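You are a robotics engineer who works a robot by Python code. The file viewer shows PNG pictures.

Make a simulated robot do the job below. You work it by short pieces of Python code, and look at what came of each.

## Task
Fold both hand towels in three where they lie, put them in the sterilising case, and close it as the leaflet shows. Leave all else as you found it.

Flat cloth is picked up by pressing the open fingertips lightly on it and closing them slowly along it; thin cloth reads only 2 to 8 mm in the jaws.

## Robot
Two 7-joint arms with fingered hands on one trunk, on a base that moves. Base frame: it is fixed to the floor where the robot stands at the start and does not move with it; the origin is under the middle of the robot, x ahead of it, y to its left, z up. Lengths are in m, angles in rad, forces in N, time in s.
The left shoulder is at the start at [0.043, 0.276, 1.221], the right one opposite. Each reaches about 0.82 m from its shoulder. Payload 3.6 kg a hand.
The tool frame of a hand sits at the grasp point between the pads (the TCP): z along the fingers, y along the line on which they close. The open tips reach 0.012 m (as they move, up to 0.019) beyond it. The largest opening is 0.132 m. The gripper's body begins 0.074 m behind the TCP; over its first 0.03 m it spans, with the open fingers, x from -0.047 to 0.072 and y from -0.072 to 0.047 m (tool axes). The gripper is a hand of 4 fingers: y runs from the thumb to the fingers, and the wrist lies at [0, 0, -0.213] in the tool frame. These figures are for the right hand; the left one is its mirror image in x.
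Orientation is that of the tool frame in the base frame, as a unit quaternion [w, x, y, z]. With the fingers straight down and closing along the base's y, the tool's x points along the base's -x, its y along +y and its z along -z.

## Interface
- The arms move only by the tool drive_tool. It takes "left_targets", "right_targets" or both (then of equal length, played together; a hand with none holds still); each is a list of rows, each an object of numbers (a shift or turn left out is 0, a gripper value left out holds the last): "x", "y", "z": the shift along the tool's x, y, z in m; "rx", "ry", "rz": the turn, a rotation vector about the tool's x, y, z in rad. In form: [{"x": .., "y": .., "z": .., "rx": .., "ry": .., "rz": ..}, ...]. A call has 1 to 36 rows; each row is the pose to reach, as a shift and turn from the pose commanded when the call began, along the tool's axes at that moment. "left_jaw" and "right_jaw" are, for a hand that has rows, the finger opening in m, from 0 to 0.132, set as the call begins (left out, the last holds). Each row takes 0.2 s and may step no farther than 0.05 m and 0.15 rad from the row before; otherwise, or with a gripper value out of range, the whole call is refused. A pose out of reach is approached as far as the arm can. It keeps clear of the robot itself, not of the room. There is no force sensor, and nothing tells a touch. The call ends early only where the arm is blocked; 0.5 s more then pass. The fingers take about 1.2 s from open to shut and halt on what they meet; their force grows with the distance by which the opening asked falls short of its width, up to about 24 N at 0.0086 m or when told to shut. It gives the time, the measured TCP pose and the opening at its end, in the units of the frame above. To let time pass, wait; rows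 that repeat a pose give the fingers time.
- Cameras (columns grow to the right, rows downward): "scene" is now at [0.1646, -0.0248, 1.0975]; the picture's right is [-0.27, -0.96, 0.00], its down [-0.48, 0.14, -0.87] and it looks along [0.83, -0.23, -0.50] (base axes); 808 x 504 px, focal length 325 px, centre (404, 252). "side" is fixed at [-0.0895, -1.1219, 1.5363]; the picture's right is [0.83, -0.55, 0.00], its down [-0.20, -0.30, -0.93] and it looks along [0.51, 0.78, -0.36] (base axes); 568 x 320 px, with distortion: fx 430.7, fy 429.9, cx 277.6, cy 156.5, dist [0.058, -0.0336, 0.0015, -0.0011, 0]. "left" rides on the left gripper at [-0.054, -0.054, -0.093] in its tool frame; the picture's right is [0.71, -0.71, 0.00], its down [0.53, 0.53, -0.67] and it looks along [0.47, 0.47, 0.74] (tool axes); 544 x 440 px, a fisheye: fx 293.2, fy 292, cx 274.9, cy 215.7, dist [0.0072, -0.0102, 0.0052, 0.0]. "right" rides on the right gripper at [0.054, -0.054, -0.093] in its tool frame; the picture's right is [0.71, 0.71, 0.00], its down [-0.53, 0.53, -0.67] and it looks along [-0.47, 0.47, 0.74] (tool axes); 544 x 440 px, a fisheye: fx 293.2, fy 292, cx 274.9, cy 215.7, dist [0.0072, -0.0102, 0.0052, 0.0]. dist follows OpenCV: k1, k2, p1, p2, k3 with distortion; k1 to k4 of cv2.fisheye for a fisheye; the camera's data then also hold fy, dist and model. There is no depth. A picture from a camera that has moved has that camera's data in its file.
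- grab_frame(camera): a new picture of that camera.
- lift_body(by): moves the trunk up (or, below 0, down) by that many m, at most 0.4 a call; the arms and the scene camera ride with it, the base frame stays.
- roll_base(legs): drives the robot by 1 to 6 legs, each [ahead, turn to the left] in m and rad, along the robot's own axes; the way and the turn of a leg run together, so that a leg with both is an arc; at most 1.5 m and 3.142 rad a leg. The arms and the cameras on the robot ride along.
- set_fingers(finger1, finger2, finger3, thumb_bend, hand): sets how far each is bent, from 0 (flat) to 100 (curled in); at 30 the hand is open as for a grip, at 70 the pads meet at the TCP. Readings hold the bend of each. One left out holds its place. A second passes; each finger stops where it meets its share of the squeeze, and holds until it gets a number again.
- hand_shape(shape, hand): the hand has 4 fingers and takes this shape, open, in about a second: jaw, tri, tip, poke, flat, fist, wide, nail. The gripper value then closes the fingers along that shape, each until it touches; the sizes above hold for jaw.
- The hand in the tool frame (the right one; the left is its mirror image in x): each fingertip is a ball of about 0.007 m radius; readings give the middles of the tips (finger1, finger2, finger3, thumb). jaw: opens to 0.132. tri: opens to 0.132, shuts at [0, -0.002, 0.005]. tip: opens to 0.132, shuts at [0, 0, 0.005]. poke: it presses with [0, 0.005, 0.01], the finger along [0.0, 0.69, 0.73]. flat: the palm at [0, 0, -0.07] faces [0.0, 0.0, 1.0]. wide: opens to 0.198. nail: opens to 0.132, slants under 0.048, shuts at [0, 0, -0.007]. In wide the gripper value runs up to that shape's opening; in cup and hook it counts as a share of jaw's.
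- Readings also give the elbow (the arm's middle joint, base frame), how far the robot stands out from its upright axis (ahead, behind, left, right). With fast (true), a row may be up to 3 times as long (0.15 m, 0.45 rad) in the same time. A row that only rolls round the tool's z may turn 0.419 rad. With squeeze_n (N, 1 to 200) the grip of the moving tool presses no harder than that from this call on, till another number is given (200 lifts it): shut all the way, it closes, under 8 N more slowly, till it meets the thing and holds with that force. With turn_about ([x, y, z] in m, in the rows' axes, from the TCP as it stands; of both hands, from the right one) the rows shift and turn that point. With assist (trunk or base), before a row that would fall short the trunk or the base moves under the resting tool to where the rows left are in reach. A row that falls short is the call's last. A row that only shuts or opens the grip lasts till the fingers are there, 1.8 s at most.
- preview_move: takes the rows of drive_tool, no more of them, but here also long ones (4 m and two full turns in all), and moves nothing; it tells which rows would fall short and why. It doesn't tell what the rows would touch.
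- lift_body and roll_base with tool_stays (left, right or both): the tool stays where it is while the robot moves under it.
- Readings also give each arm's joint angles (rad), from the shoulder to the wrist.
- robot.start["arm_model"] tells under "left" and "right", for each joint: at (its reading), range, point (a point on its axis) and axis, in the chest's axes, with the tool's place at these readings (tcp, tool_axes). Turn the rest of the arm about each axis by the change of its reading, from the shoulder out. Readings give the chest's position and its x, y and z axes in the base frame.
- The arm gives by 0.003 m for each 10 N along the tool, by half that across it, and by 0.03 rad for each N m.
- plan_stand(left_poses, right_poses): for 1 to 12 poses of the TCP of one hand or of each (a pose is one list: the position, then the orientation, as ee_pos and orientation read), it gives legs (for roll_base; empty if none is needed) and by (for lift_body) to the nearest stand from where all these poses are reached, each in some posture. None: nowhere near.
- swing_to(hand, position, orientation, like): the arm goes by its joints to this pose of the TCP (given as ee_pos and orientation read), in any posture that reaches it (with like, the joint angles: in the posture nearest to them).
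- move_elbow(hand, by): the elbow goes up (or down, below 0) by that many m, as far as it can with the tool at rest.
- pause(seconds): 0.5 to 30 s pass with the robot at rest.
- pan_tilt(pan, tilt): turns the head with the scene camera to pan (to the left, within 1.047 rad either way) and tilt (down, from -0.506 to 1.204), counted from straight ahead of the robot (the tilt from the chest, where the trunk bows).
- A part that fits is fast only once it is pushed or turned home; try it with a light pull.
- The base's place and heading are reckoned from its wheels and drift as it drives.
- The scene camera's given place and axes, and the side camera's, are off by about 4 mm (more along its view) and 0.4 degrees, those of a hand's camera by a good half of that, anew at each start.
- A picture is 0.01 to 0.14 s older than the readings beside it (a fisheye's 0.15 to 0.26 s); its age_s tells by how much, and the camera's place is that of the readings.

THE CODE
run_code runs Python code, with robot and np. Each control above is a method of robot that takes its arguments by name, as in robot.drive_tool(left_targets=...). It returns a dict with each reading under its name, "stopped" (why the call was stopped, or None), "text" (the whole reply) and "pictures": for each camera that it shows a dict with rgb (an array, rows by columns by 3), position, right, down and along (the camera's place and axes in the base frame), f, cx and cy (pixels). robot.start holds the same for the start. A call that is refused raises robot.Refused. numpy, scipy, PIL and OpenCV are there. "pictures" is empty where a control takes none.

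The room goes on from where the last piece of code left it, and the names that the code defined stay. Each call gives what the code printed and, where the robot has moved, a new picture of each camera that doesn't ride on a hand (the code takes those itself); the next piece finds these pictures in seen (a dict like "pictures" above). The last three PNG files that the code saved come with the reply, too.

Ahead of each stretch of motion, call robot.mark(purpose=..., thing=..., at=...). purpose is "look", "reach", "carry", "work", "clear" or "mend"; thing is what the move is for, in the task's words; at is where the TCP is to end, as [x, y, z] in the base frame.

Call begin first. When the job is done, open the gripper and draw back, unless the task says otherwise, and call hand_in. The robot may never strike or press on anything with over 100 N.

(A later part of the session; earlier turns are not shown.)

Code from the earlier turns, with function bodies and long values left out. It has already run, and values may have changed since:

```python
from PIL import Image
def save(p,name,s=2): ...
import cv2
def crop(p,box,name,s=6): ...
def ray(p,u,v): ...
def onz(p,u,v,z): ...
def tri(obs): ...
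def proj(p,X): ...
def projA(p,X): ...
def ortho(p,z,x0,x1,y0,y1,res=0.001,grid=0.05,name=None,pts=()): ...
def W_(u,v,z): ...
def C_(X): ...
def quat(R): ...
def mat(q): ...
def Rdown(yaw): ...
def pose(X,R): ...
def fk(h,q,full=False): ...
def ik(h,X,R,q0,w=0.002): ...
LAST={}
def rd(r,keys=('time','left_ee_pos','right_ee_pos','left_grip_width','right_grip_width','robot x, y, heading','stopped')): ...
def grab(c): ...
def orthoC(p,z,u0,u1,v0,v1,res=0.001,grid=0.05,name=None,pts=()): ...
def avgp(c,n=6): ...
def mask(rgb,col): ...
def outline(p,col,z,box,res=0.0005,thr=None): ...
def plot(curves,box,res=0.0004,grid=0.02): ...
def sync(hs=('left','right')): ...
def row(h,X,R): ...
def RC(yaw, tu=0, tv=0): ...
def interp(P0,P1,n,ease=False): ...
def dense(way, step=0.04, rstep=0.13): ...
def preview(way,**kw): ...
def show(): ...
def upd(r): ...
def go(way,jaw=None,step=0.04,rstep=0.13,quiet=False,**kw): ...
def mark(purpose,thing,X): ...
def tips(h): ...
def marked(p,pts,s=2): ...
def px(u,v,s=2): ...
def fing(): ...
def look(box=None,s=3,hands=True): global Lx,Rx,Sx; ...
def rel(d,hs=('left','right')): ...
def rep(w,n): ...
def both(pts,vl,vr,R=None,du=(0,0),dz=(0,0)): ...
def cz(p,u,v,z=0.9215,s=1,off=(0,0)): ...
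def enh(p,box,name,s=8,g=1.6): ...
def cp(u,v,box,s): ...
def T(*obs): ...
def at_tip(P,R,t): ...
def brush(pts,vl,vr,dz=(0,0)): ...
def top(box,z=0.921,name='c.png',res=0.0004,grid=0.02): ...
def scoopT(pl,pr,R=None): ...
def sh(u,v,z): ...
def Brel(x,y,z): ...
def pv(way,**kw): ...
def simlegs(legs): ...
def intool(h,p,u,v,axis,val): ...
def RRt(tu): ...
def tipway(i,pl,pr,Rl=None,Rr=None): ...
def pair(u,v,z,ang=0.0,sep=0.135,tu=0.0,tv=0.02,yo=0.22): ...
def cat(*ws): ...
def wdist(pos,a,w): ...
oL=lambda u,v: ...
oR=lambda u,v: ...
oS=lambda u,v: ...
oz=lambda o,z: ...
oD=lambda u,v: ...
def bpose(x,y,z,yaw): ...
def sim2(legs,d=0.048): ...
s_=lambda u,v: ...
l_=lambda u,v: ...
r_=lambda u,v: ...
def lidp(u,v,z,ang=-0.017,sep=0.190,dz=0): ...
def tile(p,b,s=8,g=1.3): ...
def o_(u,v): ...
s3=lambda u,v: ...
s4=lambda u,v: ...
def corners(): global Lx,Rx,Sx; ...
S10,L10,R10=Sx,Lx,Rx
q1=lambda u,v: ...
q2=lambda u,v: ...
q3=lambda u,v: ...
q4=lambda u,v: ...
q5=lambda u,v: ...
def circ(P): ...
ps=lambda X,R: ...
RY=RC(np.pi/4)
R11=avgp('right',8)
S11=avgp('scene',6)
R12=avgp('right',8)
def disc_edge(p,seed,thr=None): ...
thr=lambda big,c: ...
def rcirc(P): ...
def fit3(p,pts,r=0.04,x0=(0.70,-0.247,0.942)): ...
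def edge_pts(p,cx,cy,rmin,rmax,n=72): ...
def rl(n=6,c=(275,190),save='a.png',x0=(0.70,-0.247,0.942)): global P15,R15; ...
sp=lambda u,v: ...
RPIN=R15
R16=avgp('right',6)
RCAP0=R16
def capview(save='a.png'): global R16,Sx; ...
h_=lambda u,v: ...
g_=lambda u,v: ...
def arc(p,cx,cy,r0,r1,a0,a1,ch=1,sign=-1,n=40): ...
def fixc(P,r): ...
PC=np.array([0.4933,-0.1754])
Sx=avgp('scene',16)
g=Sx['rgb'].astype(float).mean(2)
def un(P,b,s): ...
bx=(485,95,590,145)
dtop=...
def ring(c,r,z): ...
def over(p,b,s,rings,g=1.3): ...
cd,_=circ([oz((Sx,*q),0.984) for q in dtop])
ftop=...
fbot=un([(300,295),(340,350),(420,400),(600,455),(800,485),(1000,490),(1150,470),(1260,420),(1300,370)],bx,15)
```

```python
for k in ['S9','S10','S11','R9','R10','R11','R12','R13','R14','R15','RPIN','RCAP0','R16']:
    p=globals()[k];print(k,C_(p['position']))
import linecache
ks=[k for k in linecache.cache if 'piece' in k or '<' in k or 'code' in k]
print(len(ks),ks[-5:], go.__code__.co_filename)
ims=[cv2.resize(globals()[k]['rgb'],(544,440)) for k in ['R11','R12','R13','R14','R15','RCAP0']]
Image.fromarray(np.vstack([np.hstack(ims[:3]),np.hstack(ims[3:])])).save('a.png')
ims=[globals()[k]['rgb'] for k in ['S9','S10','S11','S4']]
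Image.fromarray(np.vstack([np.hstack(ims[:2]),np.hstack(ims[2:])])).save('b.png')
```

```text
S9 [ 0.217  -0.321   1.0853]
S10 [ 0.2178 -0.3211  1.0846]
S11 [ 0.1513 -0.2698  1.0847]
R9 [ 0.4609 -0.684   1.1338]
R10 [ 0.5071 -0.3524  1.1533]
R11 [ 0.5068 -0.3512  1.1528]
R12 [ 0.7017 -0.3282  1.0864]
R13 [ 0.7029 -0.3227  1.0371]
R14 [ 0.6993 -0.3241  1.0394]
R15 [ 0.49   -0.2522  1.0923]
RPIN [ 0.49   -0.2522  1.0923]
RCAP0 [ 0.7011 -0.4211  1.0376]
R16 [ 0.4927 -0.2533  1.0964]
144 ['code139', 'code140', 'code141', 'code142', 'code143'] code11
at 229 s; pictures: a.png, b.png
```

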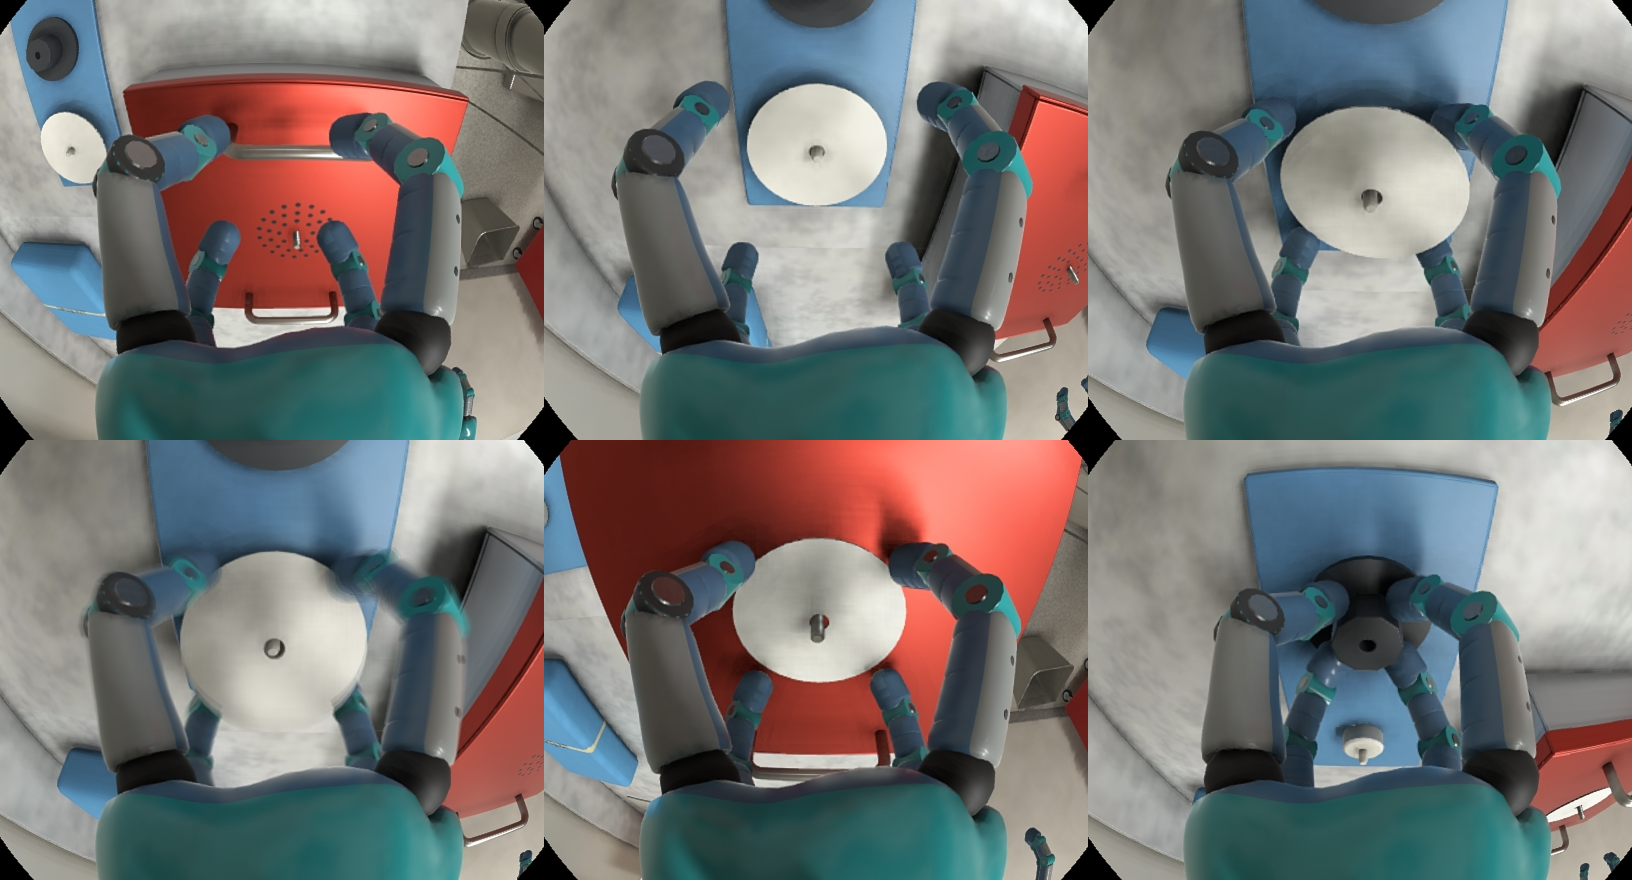

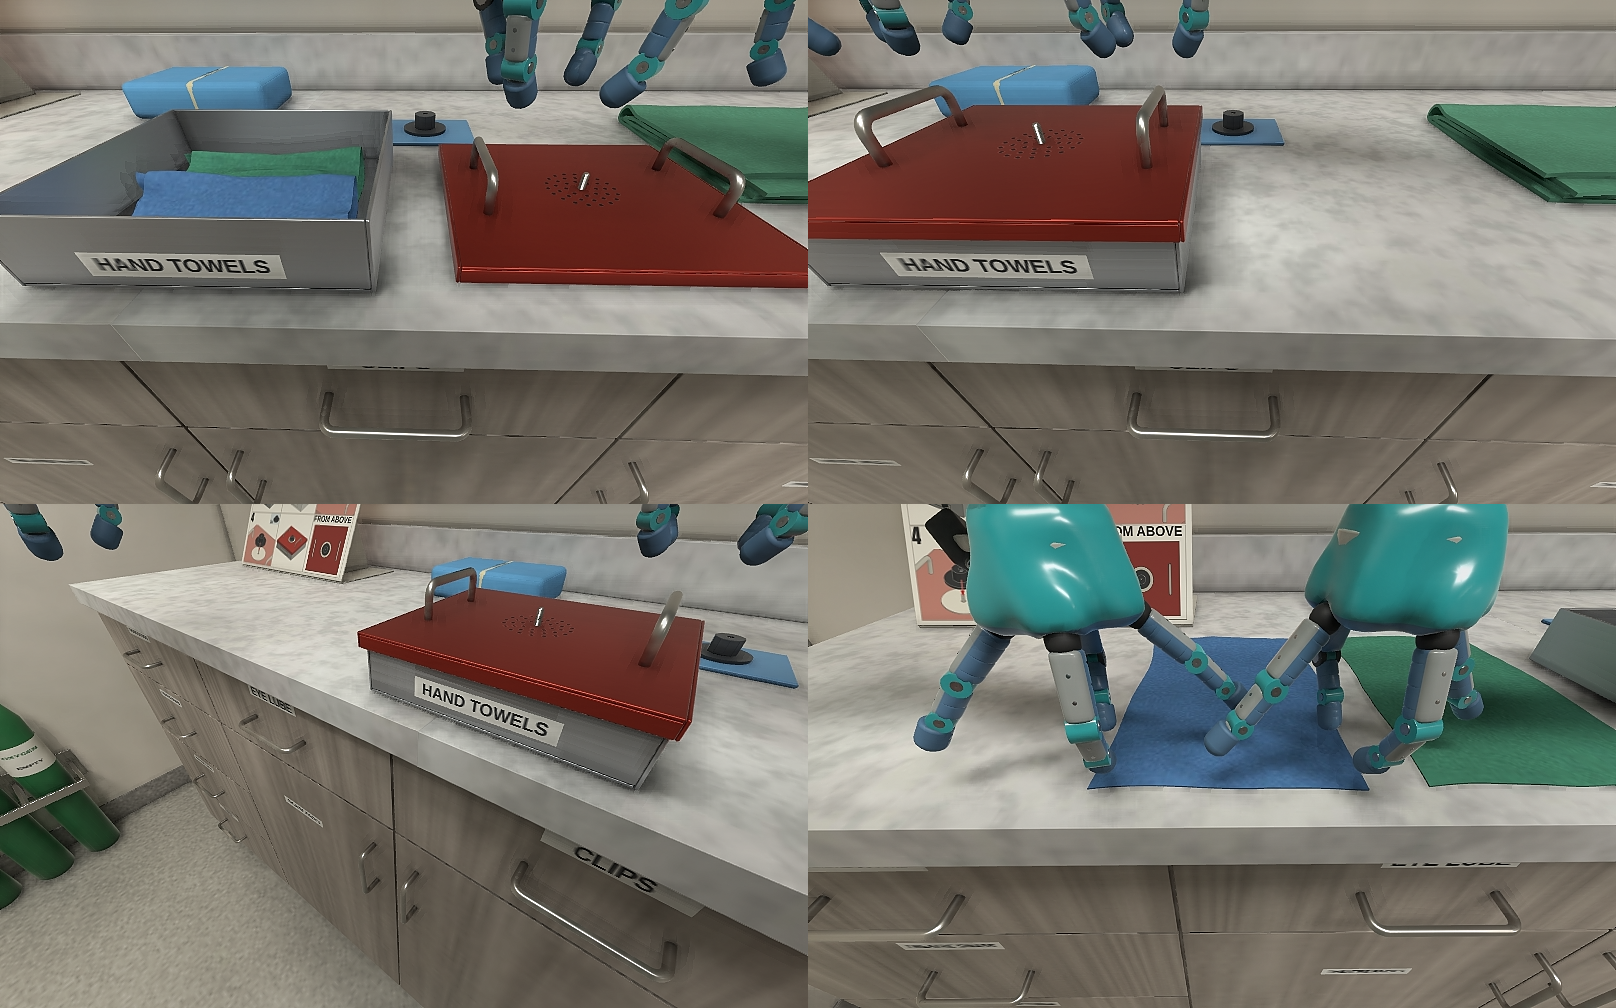

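```python
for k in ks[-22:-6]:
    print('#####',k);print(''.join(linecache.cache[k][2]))
a=tile(S11,(690,115,770,170),12,1.4);b=tile(S10,(385,100,465,155),12,1.4)
Image.fromarray(np.vstack([a,b])).save('a.png')
Image.fromarray(tile(R11,(10,0,120,110),10,1.5)).save('b.png')
```

```text
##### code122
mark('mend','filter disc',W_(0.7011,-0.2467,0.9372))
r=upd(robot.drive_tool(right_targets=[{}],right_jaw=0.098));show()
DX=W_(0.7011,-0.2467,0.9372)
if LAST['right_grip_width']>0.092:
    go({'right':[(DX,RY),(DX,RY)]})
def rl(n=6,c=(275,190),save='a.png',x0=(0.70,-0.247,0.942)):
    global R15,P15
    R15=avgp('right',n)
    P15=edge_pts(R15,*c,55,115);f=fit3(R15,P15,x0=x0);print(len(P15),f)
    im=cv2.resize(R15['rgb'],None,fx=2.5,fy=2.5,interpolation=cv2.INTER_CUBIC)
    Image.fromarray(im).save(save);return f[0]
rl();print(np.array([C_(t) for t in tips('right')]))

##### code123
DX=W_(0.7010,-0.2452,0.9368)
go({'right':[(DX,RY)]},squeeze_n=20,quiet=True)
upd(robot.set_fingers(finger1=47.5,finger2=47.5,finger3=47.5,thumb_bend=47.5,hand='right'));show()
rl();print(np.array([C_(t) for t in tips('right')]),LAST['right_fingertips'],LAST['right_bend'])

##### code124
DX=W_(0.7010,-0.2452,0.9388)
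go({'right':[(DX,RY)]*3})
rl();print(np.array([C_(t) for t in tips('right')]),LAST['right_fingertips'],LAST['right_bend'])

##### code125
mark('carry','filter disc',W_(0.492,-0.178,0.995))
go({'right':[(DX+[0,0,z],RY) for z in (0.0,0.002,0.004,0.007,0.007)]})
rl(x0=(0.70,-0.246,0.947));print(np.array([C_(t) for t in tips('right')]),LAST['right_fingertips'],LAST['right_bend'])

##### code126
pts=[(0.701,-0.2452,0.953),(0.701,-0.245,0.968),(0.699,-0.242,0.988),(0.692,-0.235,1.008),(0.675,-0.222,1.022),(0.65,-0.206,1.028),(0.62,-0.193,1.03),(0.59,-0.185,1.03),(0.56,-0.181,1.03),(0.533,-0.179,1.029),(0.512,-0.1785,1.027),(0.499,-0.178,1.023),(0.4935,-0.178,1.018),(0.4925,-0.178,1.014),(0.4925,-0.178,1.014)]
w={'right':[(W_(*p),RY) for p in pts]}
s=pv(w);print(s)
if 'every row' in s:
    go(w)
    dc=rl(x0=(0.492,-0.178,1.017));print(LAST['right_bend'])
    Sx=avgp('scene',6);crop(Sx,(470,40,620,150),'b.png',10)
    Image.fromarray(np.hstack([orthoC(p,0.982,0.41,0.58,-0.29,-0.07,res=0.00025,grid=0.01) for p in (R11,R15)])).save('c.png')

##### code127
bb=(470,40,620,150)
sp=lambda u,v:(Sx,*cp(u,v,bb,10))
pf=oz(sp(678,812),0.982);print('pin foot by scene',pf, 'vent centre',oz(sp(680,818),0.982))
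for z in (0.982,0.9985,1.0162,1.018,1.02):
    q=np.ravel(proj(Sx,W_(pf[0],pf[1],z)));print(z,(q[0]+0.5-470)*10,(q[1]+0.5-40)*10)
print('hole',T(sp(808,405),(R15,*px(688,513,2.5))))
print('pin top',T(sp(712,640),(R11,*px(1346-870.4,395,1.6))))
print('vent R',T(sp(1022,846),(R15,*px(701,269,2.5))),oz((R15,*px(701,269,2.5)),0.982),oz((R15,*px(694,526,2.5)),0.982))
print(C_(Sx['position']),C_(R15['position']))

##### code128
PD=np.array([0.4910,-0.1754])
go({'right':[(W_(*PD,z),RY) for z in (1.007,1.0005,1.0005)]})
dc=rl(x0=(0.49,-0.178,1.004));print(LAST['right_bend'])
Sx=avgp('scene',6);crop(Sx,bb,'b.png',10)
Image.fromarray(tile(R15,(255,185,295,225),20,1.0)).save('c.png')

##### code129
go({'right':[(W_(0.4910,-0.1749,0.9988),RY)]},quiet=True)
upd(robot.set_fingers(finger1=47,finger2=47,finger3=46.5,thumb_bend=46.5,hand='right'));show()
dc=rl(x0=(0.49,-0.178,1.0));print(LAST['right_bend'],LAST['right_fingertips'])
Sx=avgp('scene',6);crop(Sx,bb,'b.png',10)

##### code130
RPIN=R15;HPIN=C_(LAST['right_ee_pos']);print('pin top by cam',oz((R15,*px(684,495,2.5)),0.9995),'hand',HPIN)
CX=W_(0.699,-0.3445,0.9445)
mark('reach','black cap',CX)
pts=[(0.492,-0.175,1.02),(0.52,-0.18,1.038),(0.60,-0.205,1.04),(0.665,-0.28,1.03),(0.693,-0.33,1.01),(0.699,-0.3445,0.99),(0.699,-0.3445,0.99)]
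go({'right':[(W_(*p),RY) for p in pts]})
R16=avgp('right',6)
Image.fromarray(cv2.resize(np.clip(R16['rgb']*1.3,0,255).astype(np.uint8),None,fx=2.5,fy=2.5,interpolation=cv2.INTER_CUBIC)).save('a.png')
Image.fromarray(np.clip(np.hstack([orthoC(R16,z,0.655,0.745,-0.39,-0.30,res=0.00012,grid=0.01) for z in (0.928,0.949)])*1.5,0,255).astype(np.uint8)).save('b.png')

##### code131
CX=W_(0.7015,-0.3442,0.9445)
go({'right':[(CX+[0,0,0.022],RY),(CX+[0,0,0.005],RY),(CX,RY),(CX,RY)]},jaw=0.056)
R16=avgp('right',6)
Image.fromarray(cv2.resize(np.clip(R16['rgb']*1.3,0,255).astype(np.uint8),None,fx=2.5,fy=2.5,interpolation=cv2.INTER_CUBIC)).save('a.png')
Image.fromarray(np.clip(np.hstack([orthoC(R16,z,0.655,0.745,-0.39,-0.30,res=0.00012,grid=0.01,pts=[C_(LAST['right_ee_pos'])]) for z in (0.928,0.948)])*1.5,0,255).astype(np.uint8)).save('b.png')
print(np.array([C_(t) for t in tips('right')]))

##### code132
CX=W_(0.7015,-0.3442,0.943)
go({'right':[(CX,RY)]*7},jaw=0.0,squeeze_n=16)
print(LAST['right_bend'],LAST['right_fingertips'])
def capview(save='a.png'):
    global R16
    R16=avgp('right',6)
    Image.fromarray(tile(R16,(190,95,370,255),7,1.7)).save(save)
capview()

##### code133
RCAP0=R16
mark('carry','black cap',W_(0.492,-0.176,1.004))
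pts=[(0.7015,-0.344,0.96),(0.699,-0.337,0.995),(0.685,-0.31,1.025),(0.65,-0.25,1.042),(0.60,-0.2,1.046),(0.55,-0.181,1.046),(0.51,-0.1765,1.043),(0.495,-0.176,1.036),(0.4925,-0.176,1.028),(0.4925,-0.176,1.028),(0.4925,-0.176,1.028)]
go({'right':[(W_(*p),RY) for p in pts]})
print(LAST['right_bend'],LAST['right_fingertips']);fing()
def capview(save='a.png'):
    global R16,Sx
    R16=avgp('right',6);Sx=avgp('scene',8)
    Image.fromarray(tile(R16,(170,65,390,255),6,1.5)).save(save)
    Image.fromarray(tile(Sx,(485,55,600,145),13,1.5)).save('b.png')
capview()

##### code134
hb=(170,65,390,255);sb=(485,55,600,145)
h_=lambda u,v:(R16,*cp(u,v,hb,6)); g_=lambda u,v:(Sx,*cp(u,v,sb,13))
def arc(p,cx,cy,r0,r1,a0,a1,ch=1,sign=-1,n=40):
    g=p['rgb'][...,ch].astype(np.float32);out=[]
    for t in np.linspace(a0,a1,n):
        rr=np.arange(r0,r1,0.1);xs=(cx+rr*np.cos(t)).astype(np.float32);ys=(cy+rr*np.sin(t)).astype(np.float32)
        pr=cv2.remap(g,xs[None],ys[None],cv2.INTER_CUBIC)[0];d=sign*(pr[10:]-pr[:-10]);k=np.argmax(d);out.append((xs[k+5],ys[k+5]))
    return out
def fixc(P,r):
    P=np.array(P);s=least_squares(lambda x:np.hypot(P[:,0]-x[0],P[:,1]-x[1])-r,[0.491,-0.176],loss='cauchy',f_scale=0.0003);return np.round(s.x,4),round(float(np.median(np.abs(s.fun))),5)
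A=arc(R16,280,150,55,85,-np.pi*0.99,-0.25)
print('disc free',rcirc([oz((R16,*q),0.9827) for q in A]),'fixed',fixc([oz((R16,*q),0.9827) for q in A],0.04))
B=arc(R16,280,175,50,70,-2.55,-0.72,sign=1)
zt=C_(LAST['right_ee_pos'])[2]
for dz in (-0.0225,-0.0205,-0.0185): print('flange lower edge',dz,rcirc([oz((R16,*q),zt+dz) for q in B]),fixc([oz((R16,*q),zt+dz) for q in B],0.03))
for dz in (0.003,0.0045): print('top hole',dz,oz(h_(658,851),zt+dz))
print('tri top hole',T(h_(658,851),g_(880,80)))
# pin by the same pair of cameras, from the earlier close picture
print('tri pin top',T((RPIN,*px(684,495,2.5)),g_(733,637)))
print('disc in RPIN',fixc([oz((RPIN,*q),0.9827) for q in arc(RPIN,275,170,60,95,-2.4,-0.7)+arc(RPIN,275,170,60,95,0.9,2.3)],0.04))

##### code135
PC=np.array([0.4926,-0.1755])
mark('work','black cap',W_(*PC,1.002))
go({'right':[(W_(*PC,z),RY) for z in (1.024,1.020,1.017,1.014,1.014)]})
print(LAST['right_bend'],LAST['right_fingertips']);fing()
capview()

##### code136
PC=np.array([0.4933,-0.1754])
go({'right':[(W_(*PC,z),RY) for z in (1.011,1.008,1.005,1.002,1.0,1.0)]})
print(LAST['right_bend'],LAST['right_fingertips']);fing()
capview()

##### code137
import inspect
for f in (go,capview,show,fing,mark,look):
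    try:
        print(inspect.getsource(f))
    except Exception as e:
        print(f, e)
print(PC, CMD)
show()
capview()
at 229 s; pictures: a.png, b.png
```

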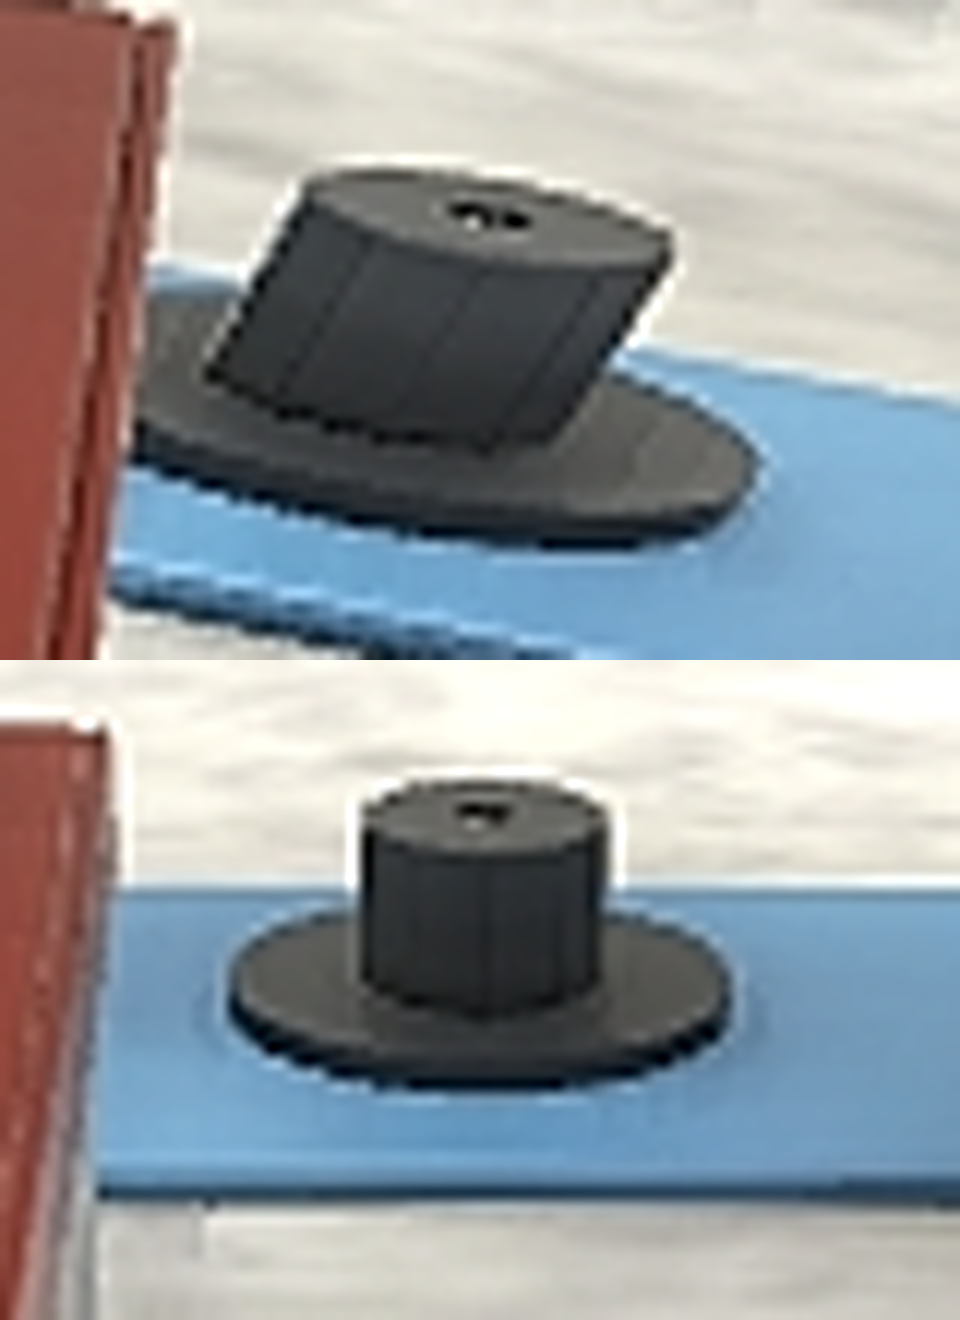

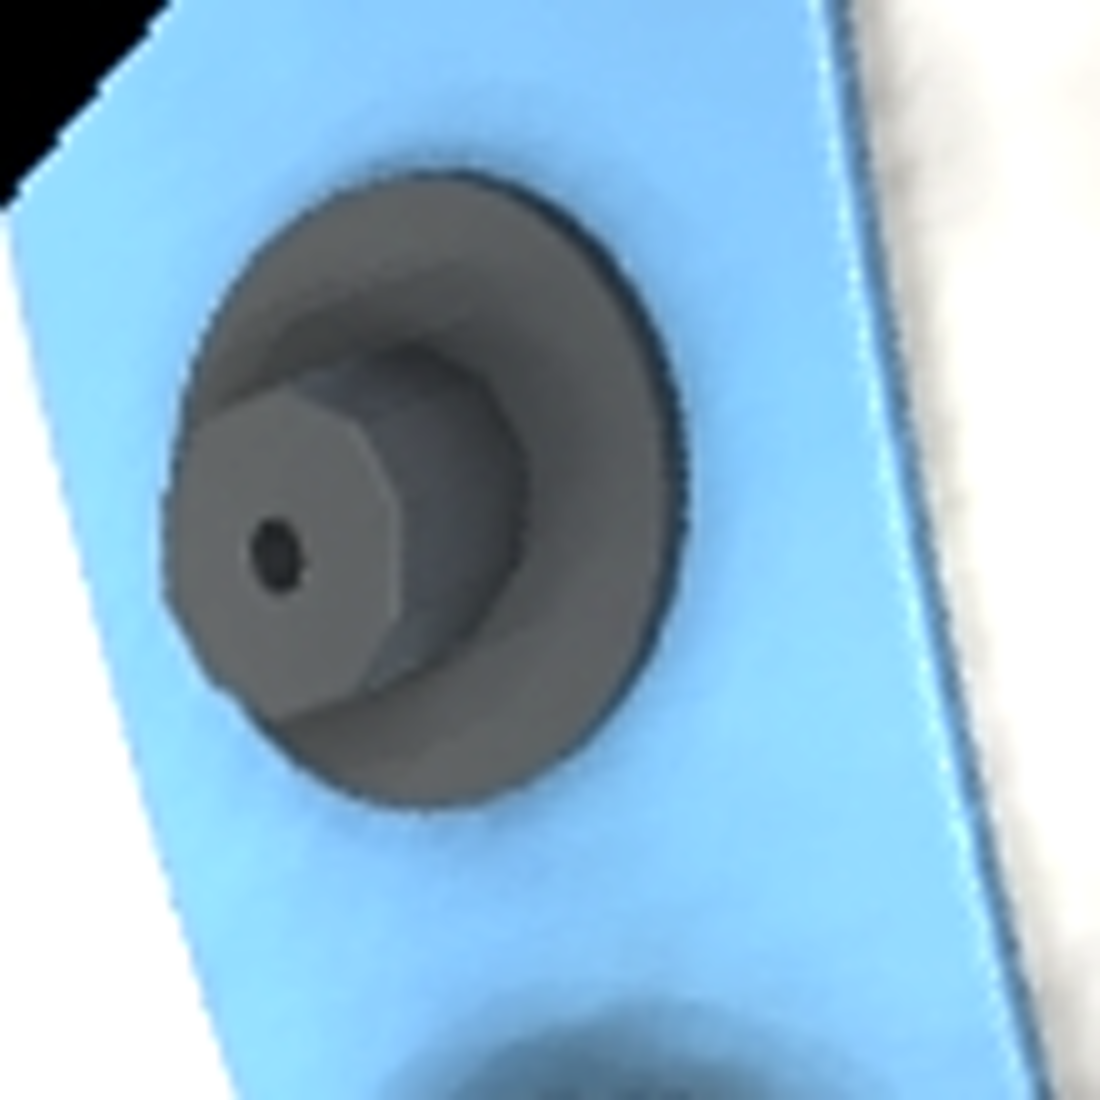

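```python
mark('work','filter cap of the sterilising case',W_(*PC,0.999))
z0=C_(LAST['right_ee_pos'])[2]
for zc in (0.9915,0.989):
    go({'right':[(W_(*PC,zc),RY)]})
    if C_(LAST['right_ee_pos'])[2]<z0-0.0018: break
fing()
capview()
Image.fromarray(tile(Sx,bx,15,1.3)).save('b.png')
```

```text
t=228.9 | left [0.2296 0.1208 1.0612] err [ 0.0004 -0.0012  0.0011] w=0.0598 | right [ 0.4936 -0.1753  1.0022] err [0.0003 0.0001 0.0107] w=0.0273 | stopped: None
t=229.4 | left [0.2285 0.121  1.0608] err [-0.0007 -0.0011  0.0007] w=0.0598 | right [ 0.4936 -0.1753  1.0021] err [0.0003 0.0001 0.0131] w=0.0274 | stopped: None
   left [52.0, 52.0, 52.0, 52.0] [ 0.      0.0366  0.0057 -0.0004 -0.0371  0.0045] tipz [1.0548 1.0552 1.0558 1.0561] rot [ 0.002  -0.0004  0.002 ]
   right [63.0, 64.0, 64.0, 62.0] [ 0.      0.0184  0.004   0.0004 -0.0186  0.0038] tipz [0.9981 0.9982 0.9984 0.9982] rot [ 0.0098 -0.0056  0.0068]
at 229 s; pictures: scene, side, a.png, b.png
```

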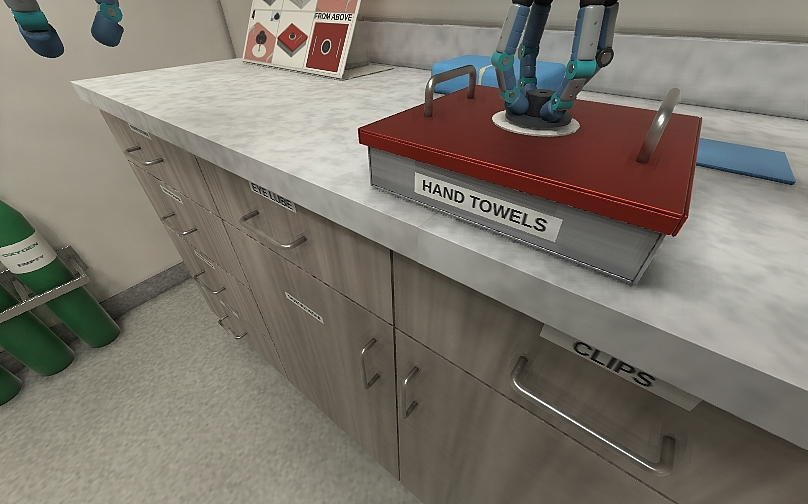

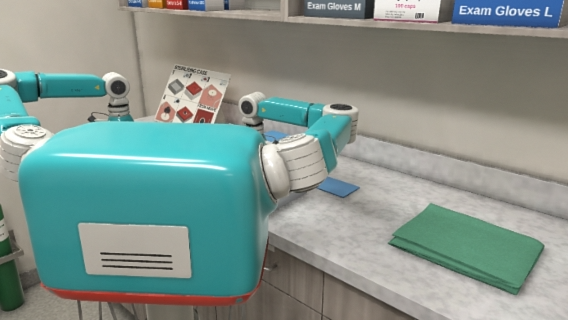

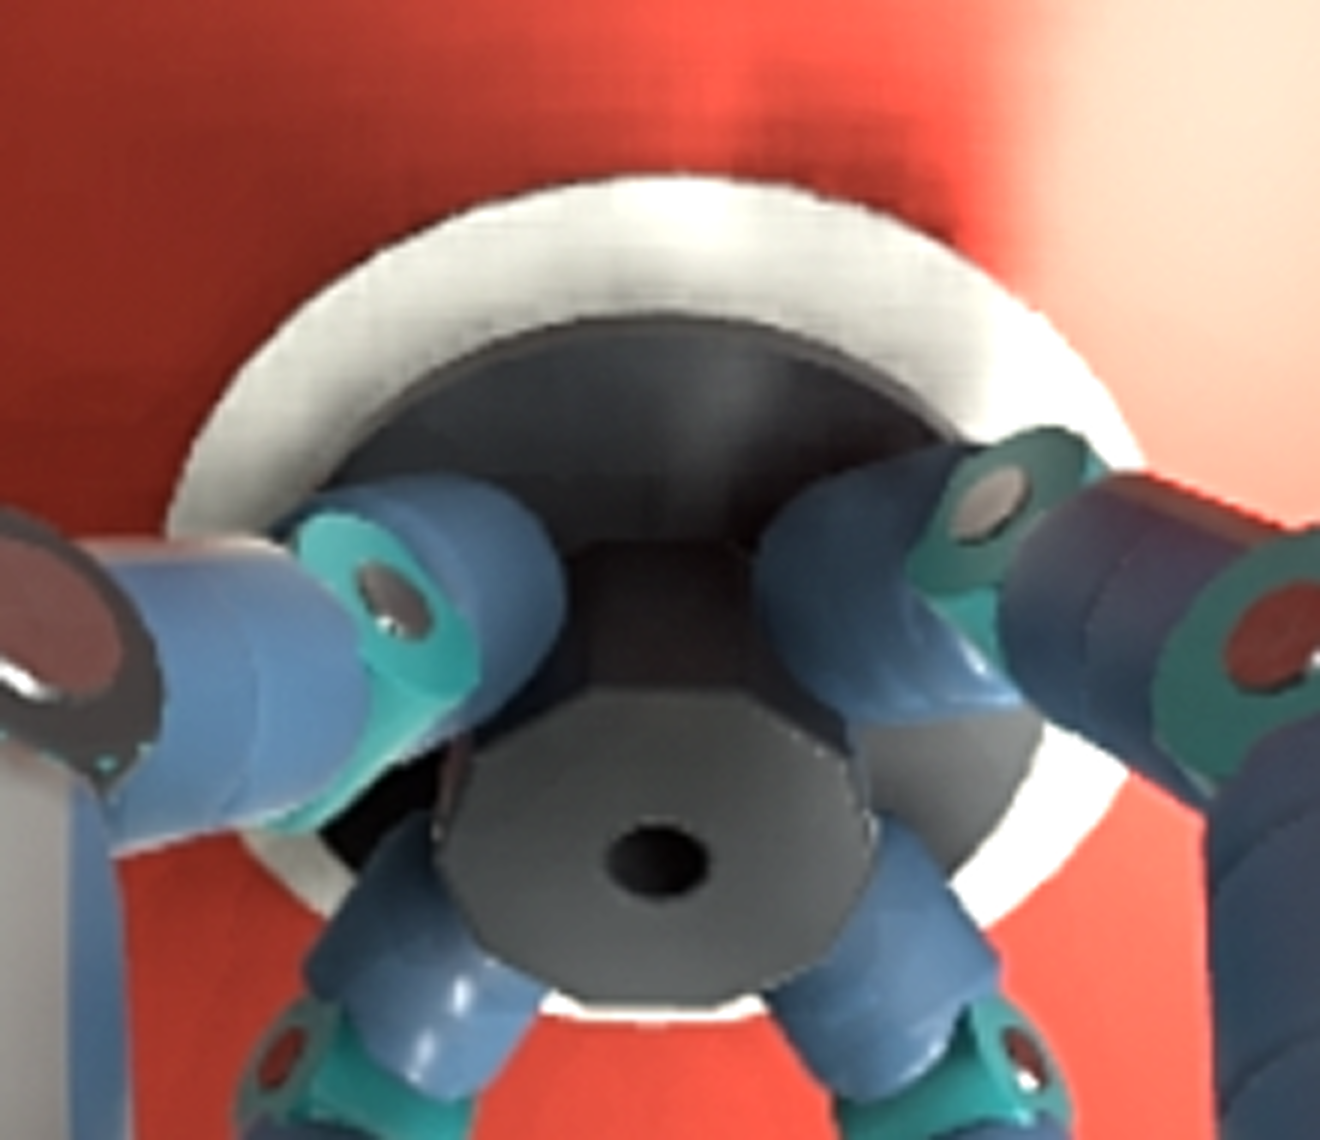

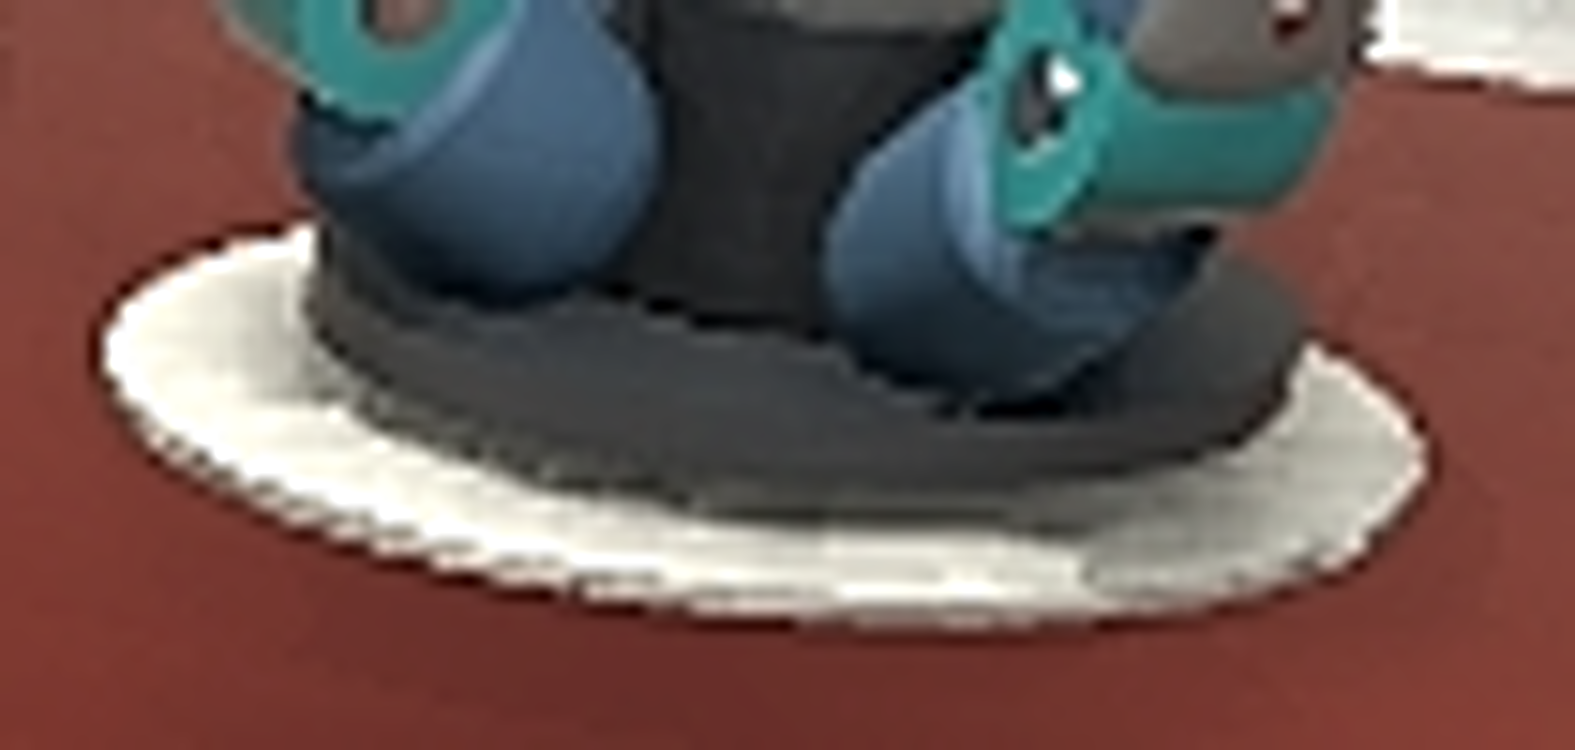

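```python
Sp=avgp('scene',12);Rp=avgp('right',6)
mark('work','filter cap of the sterilising case',W_(*PC,1.006))
go({'right':[(W_(*PC,z),RY) for z in (0.996,1.002,1.0045,1.006,1.006)]})
fing()
capview()
Image.fromarray(np.vstack([tile(Sp,bx,12,1.3),tile(Sx,bx,12,1.3)])).save('b.png')
Image.fromarray(np.hstack([tile(RPIN,(255,165,295,215),16,1.2),tile(R11,(277,215,317,265),16,1.2)])).save('c.png')
```

```text
t=231.5 | left [0.2297 0.1213 1.0604] err [ 0.0005 -0.0008  0.0003] w=0.0598 | right [ 0.4924 -0.1754  1.0051] err [-0.0009  0.     -0.0009] w=0.0257 | stopped: None
   left [52.0, 52.0, 52.0, 52.0] [ 0.      0.0366  0.0057 -0.0004 -0.0371  0.0045] tipz [1.0545 1.0548 1.0553 1.0558] rot [0.0024 0.0015 0.002 ]
   right [63.0, 63.0, 63.0, 62.0] [-0.0005  0.0188  0.0052 -0.0004 -0.0196  0.0043] tipz [1.0013 0.9999 1.0007 1.0008] rot [0.0019 0.0005 0.0024]
at 232 s; pictures: scene, side, a.png, b.png, c.png
```

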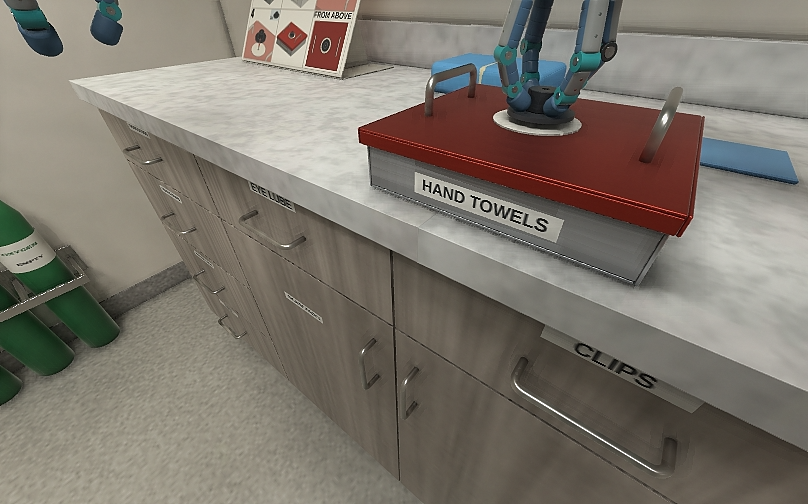

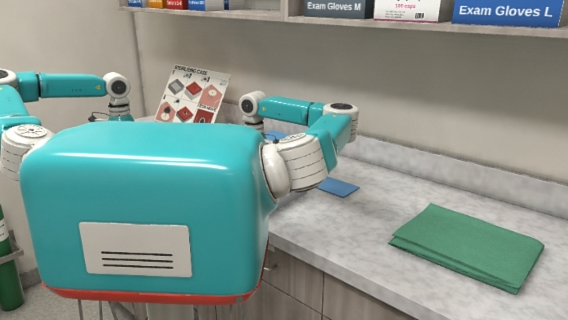

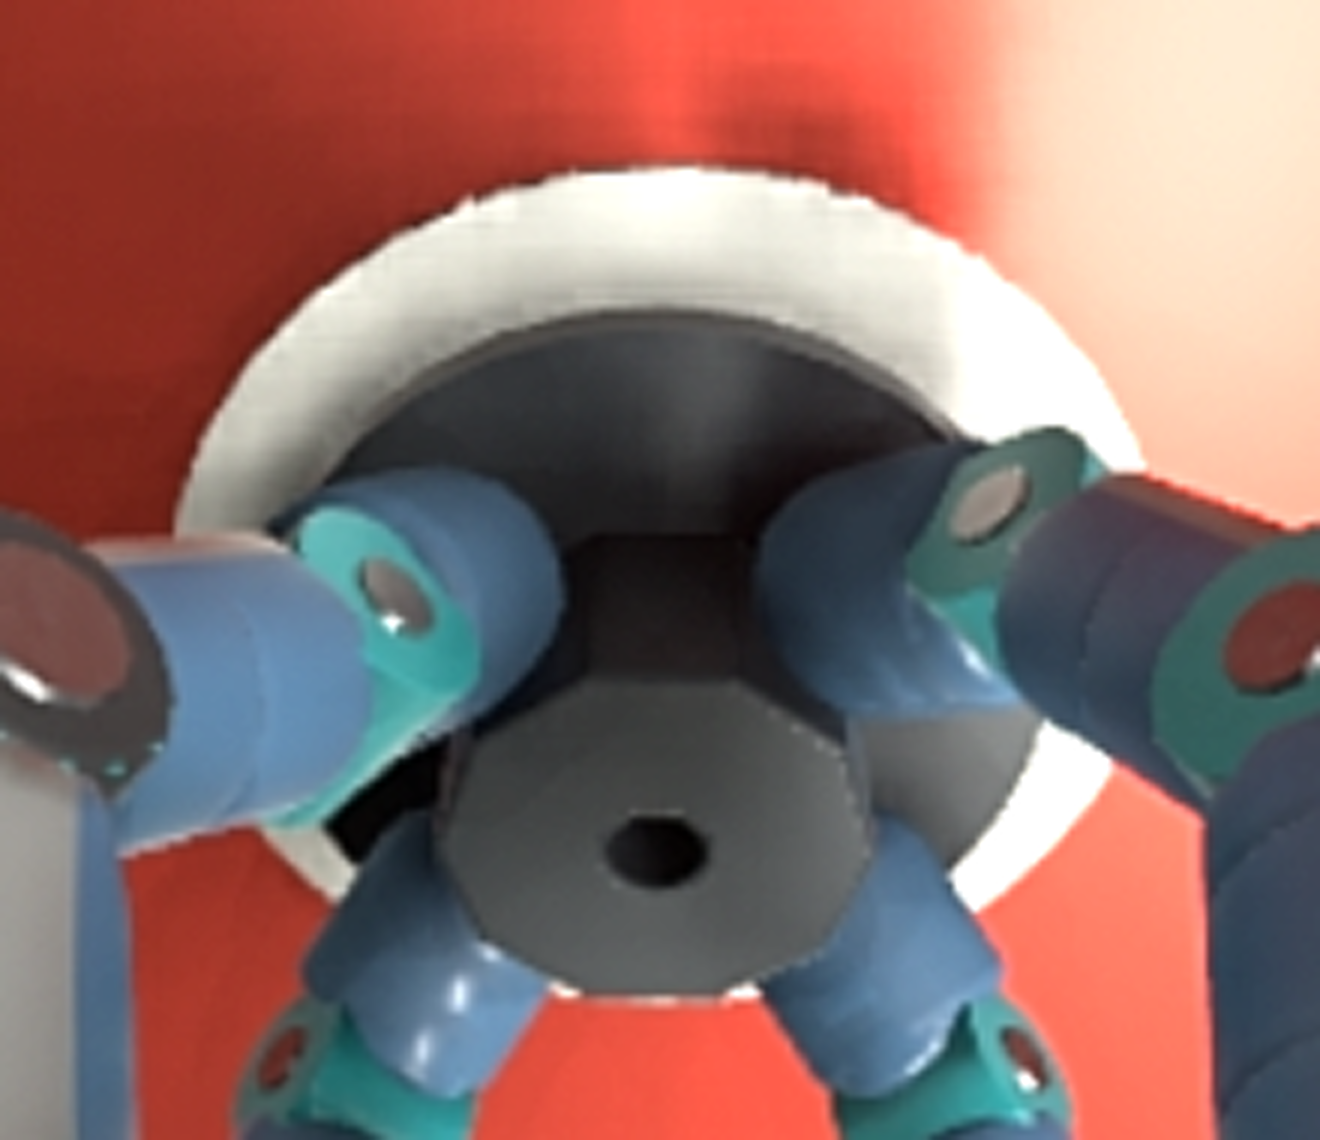

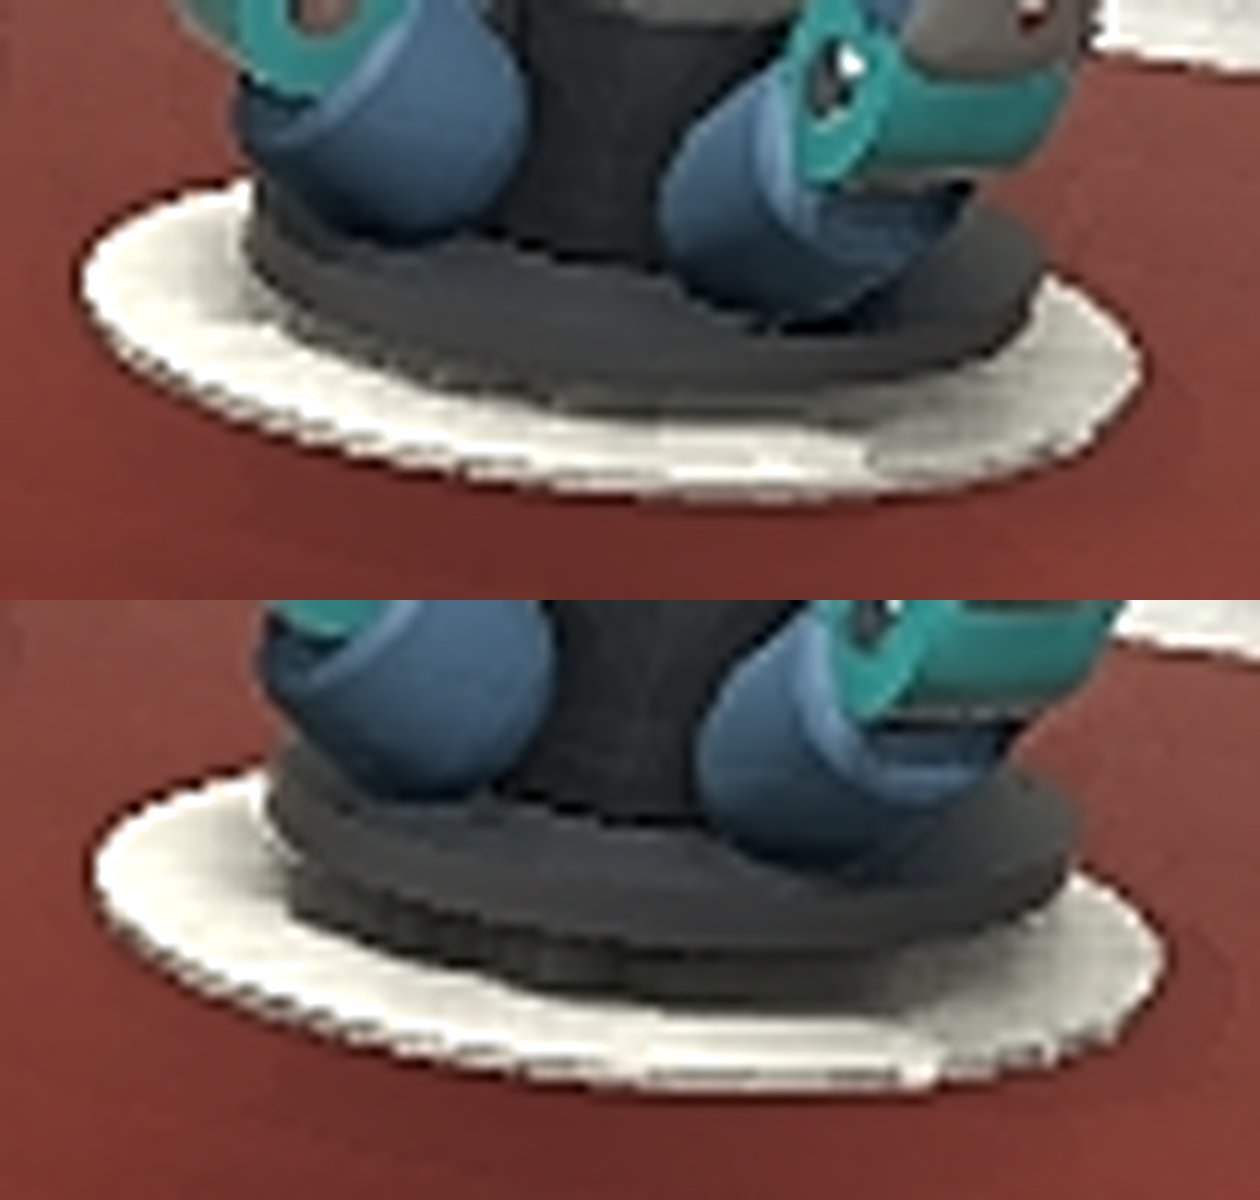

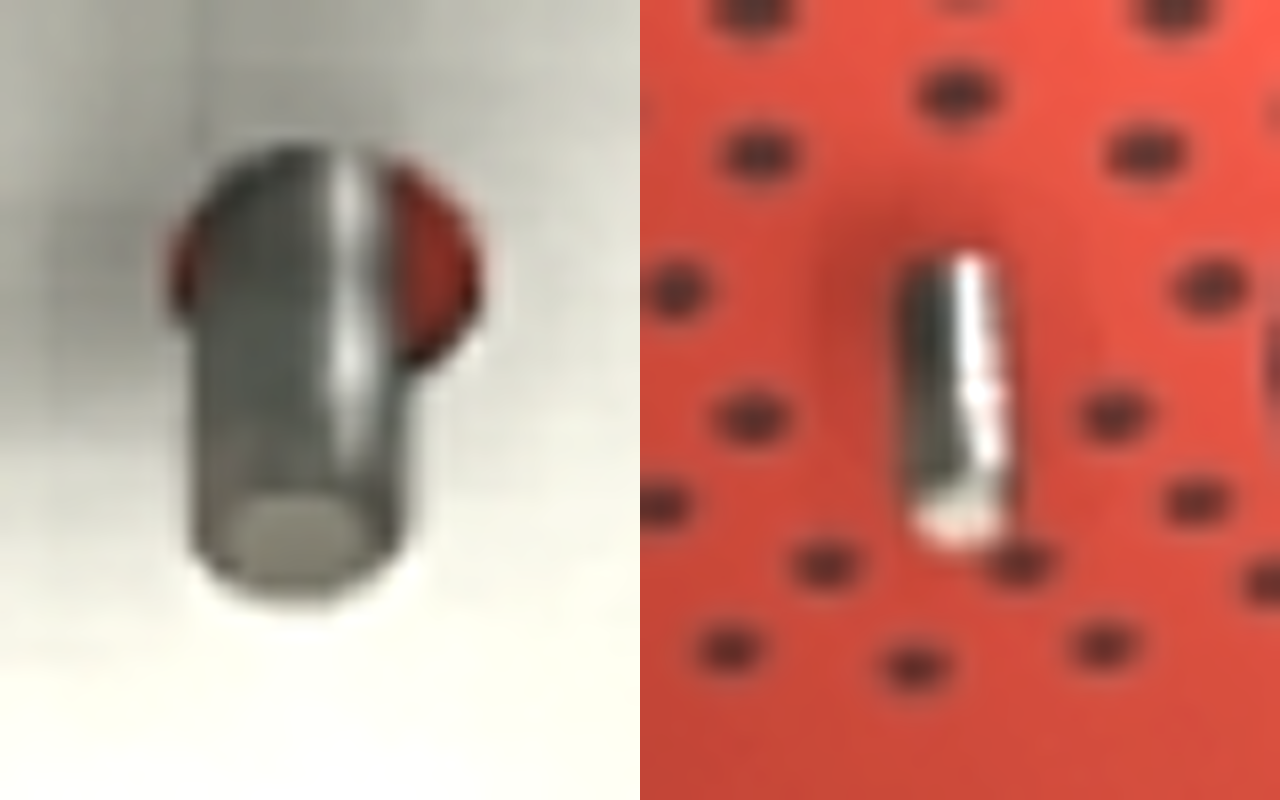

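```python
Spull=Sx;Rpull=R16
Image.fromarray(np.hstack([tile(R12,(190,60,360,230),5,1.2),tile(RCAP0,(190,190,360,360),5,1.2)])).save('a.png')
Image.fromarray(np.hstack([tile(RCAP0,(190,100,370,250),5,1.8),tile(Rp,(190,100,370,250),5,1.8)])).save('b.png')
Image.fromarray(np.hstack([tile(R11,(200,260,380,340),5,1.2),tile(RPIN,(190,270,370,350),5,1.2)])).save('c.png')
for p in (R11,R12,RCAP0,RPIN,Rp): print(C_(p['position']),C_(p['along']),C_(p['right']))
```

```text
[ 0.5068 -0.3512  1.1528] [ 0.0074  0.6709 -0.7415] [-1.      0.0121  0.0011]
[ 0.7017 -0.3282  1.0864] [ 0.0006  0.6654 -0.7466] [-1.0001 -0.0045 -0.0047]
[ 0.7011 -0.4211  1.0376] [ 0.0014  0.666  -0.7461] [-1.     -0.0029 -0.0044]
[ 0.49   -0.2522  1.0923] [ 0.0015  0.6662 -0.7457] [-0.9999 -0.0036 -0.0053]
[ 0.4923 -0.2539  1.0957] [ 0.0033  0.6757 -0.7372] [-0.9999 -0.0032 -0.0074]
at 232 s; pictures: a.png, b.png, c.png
```

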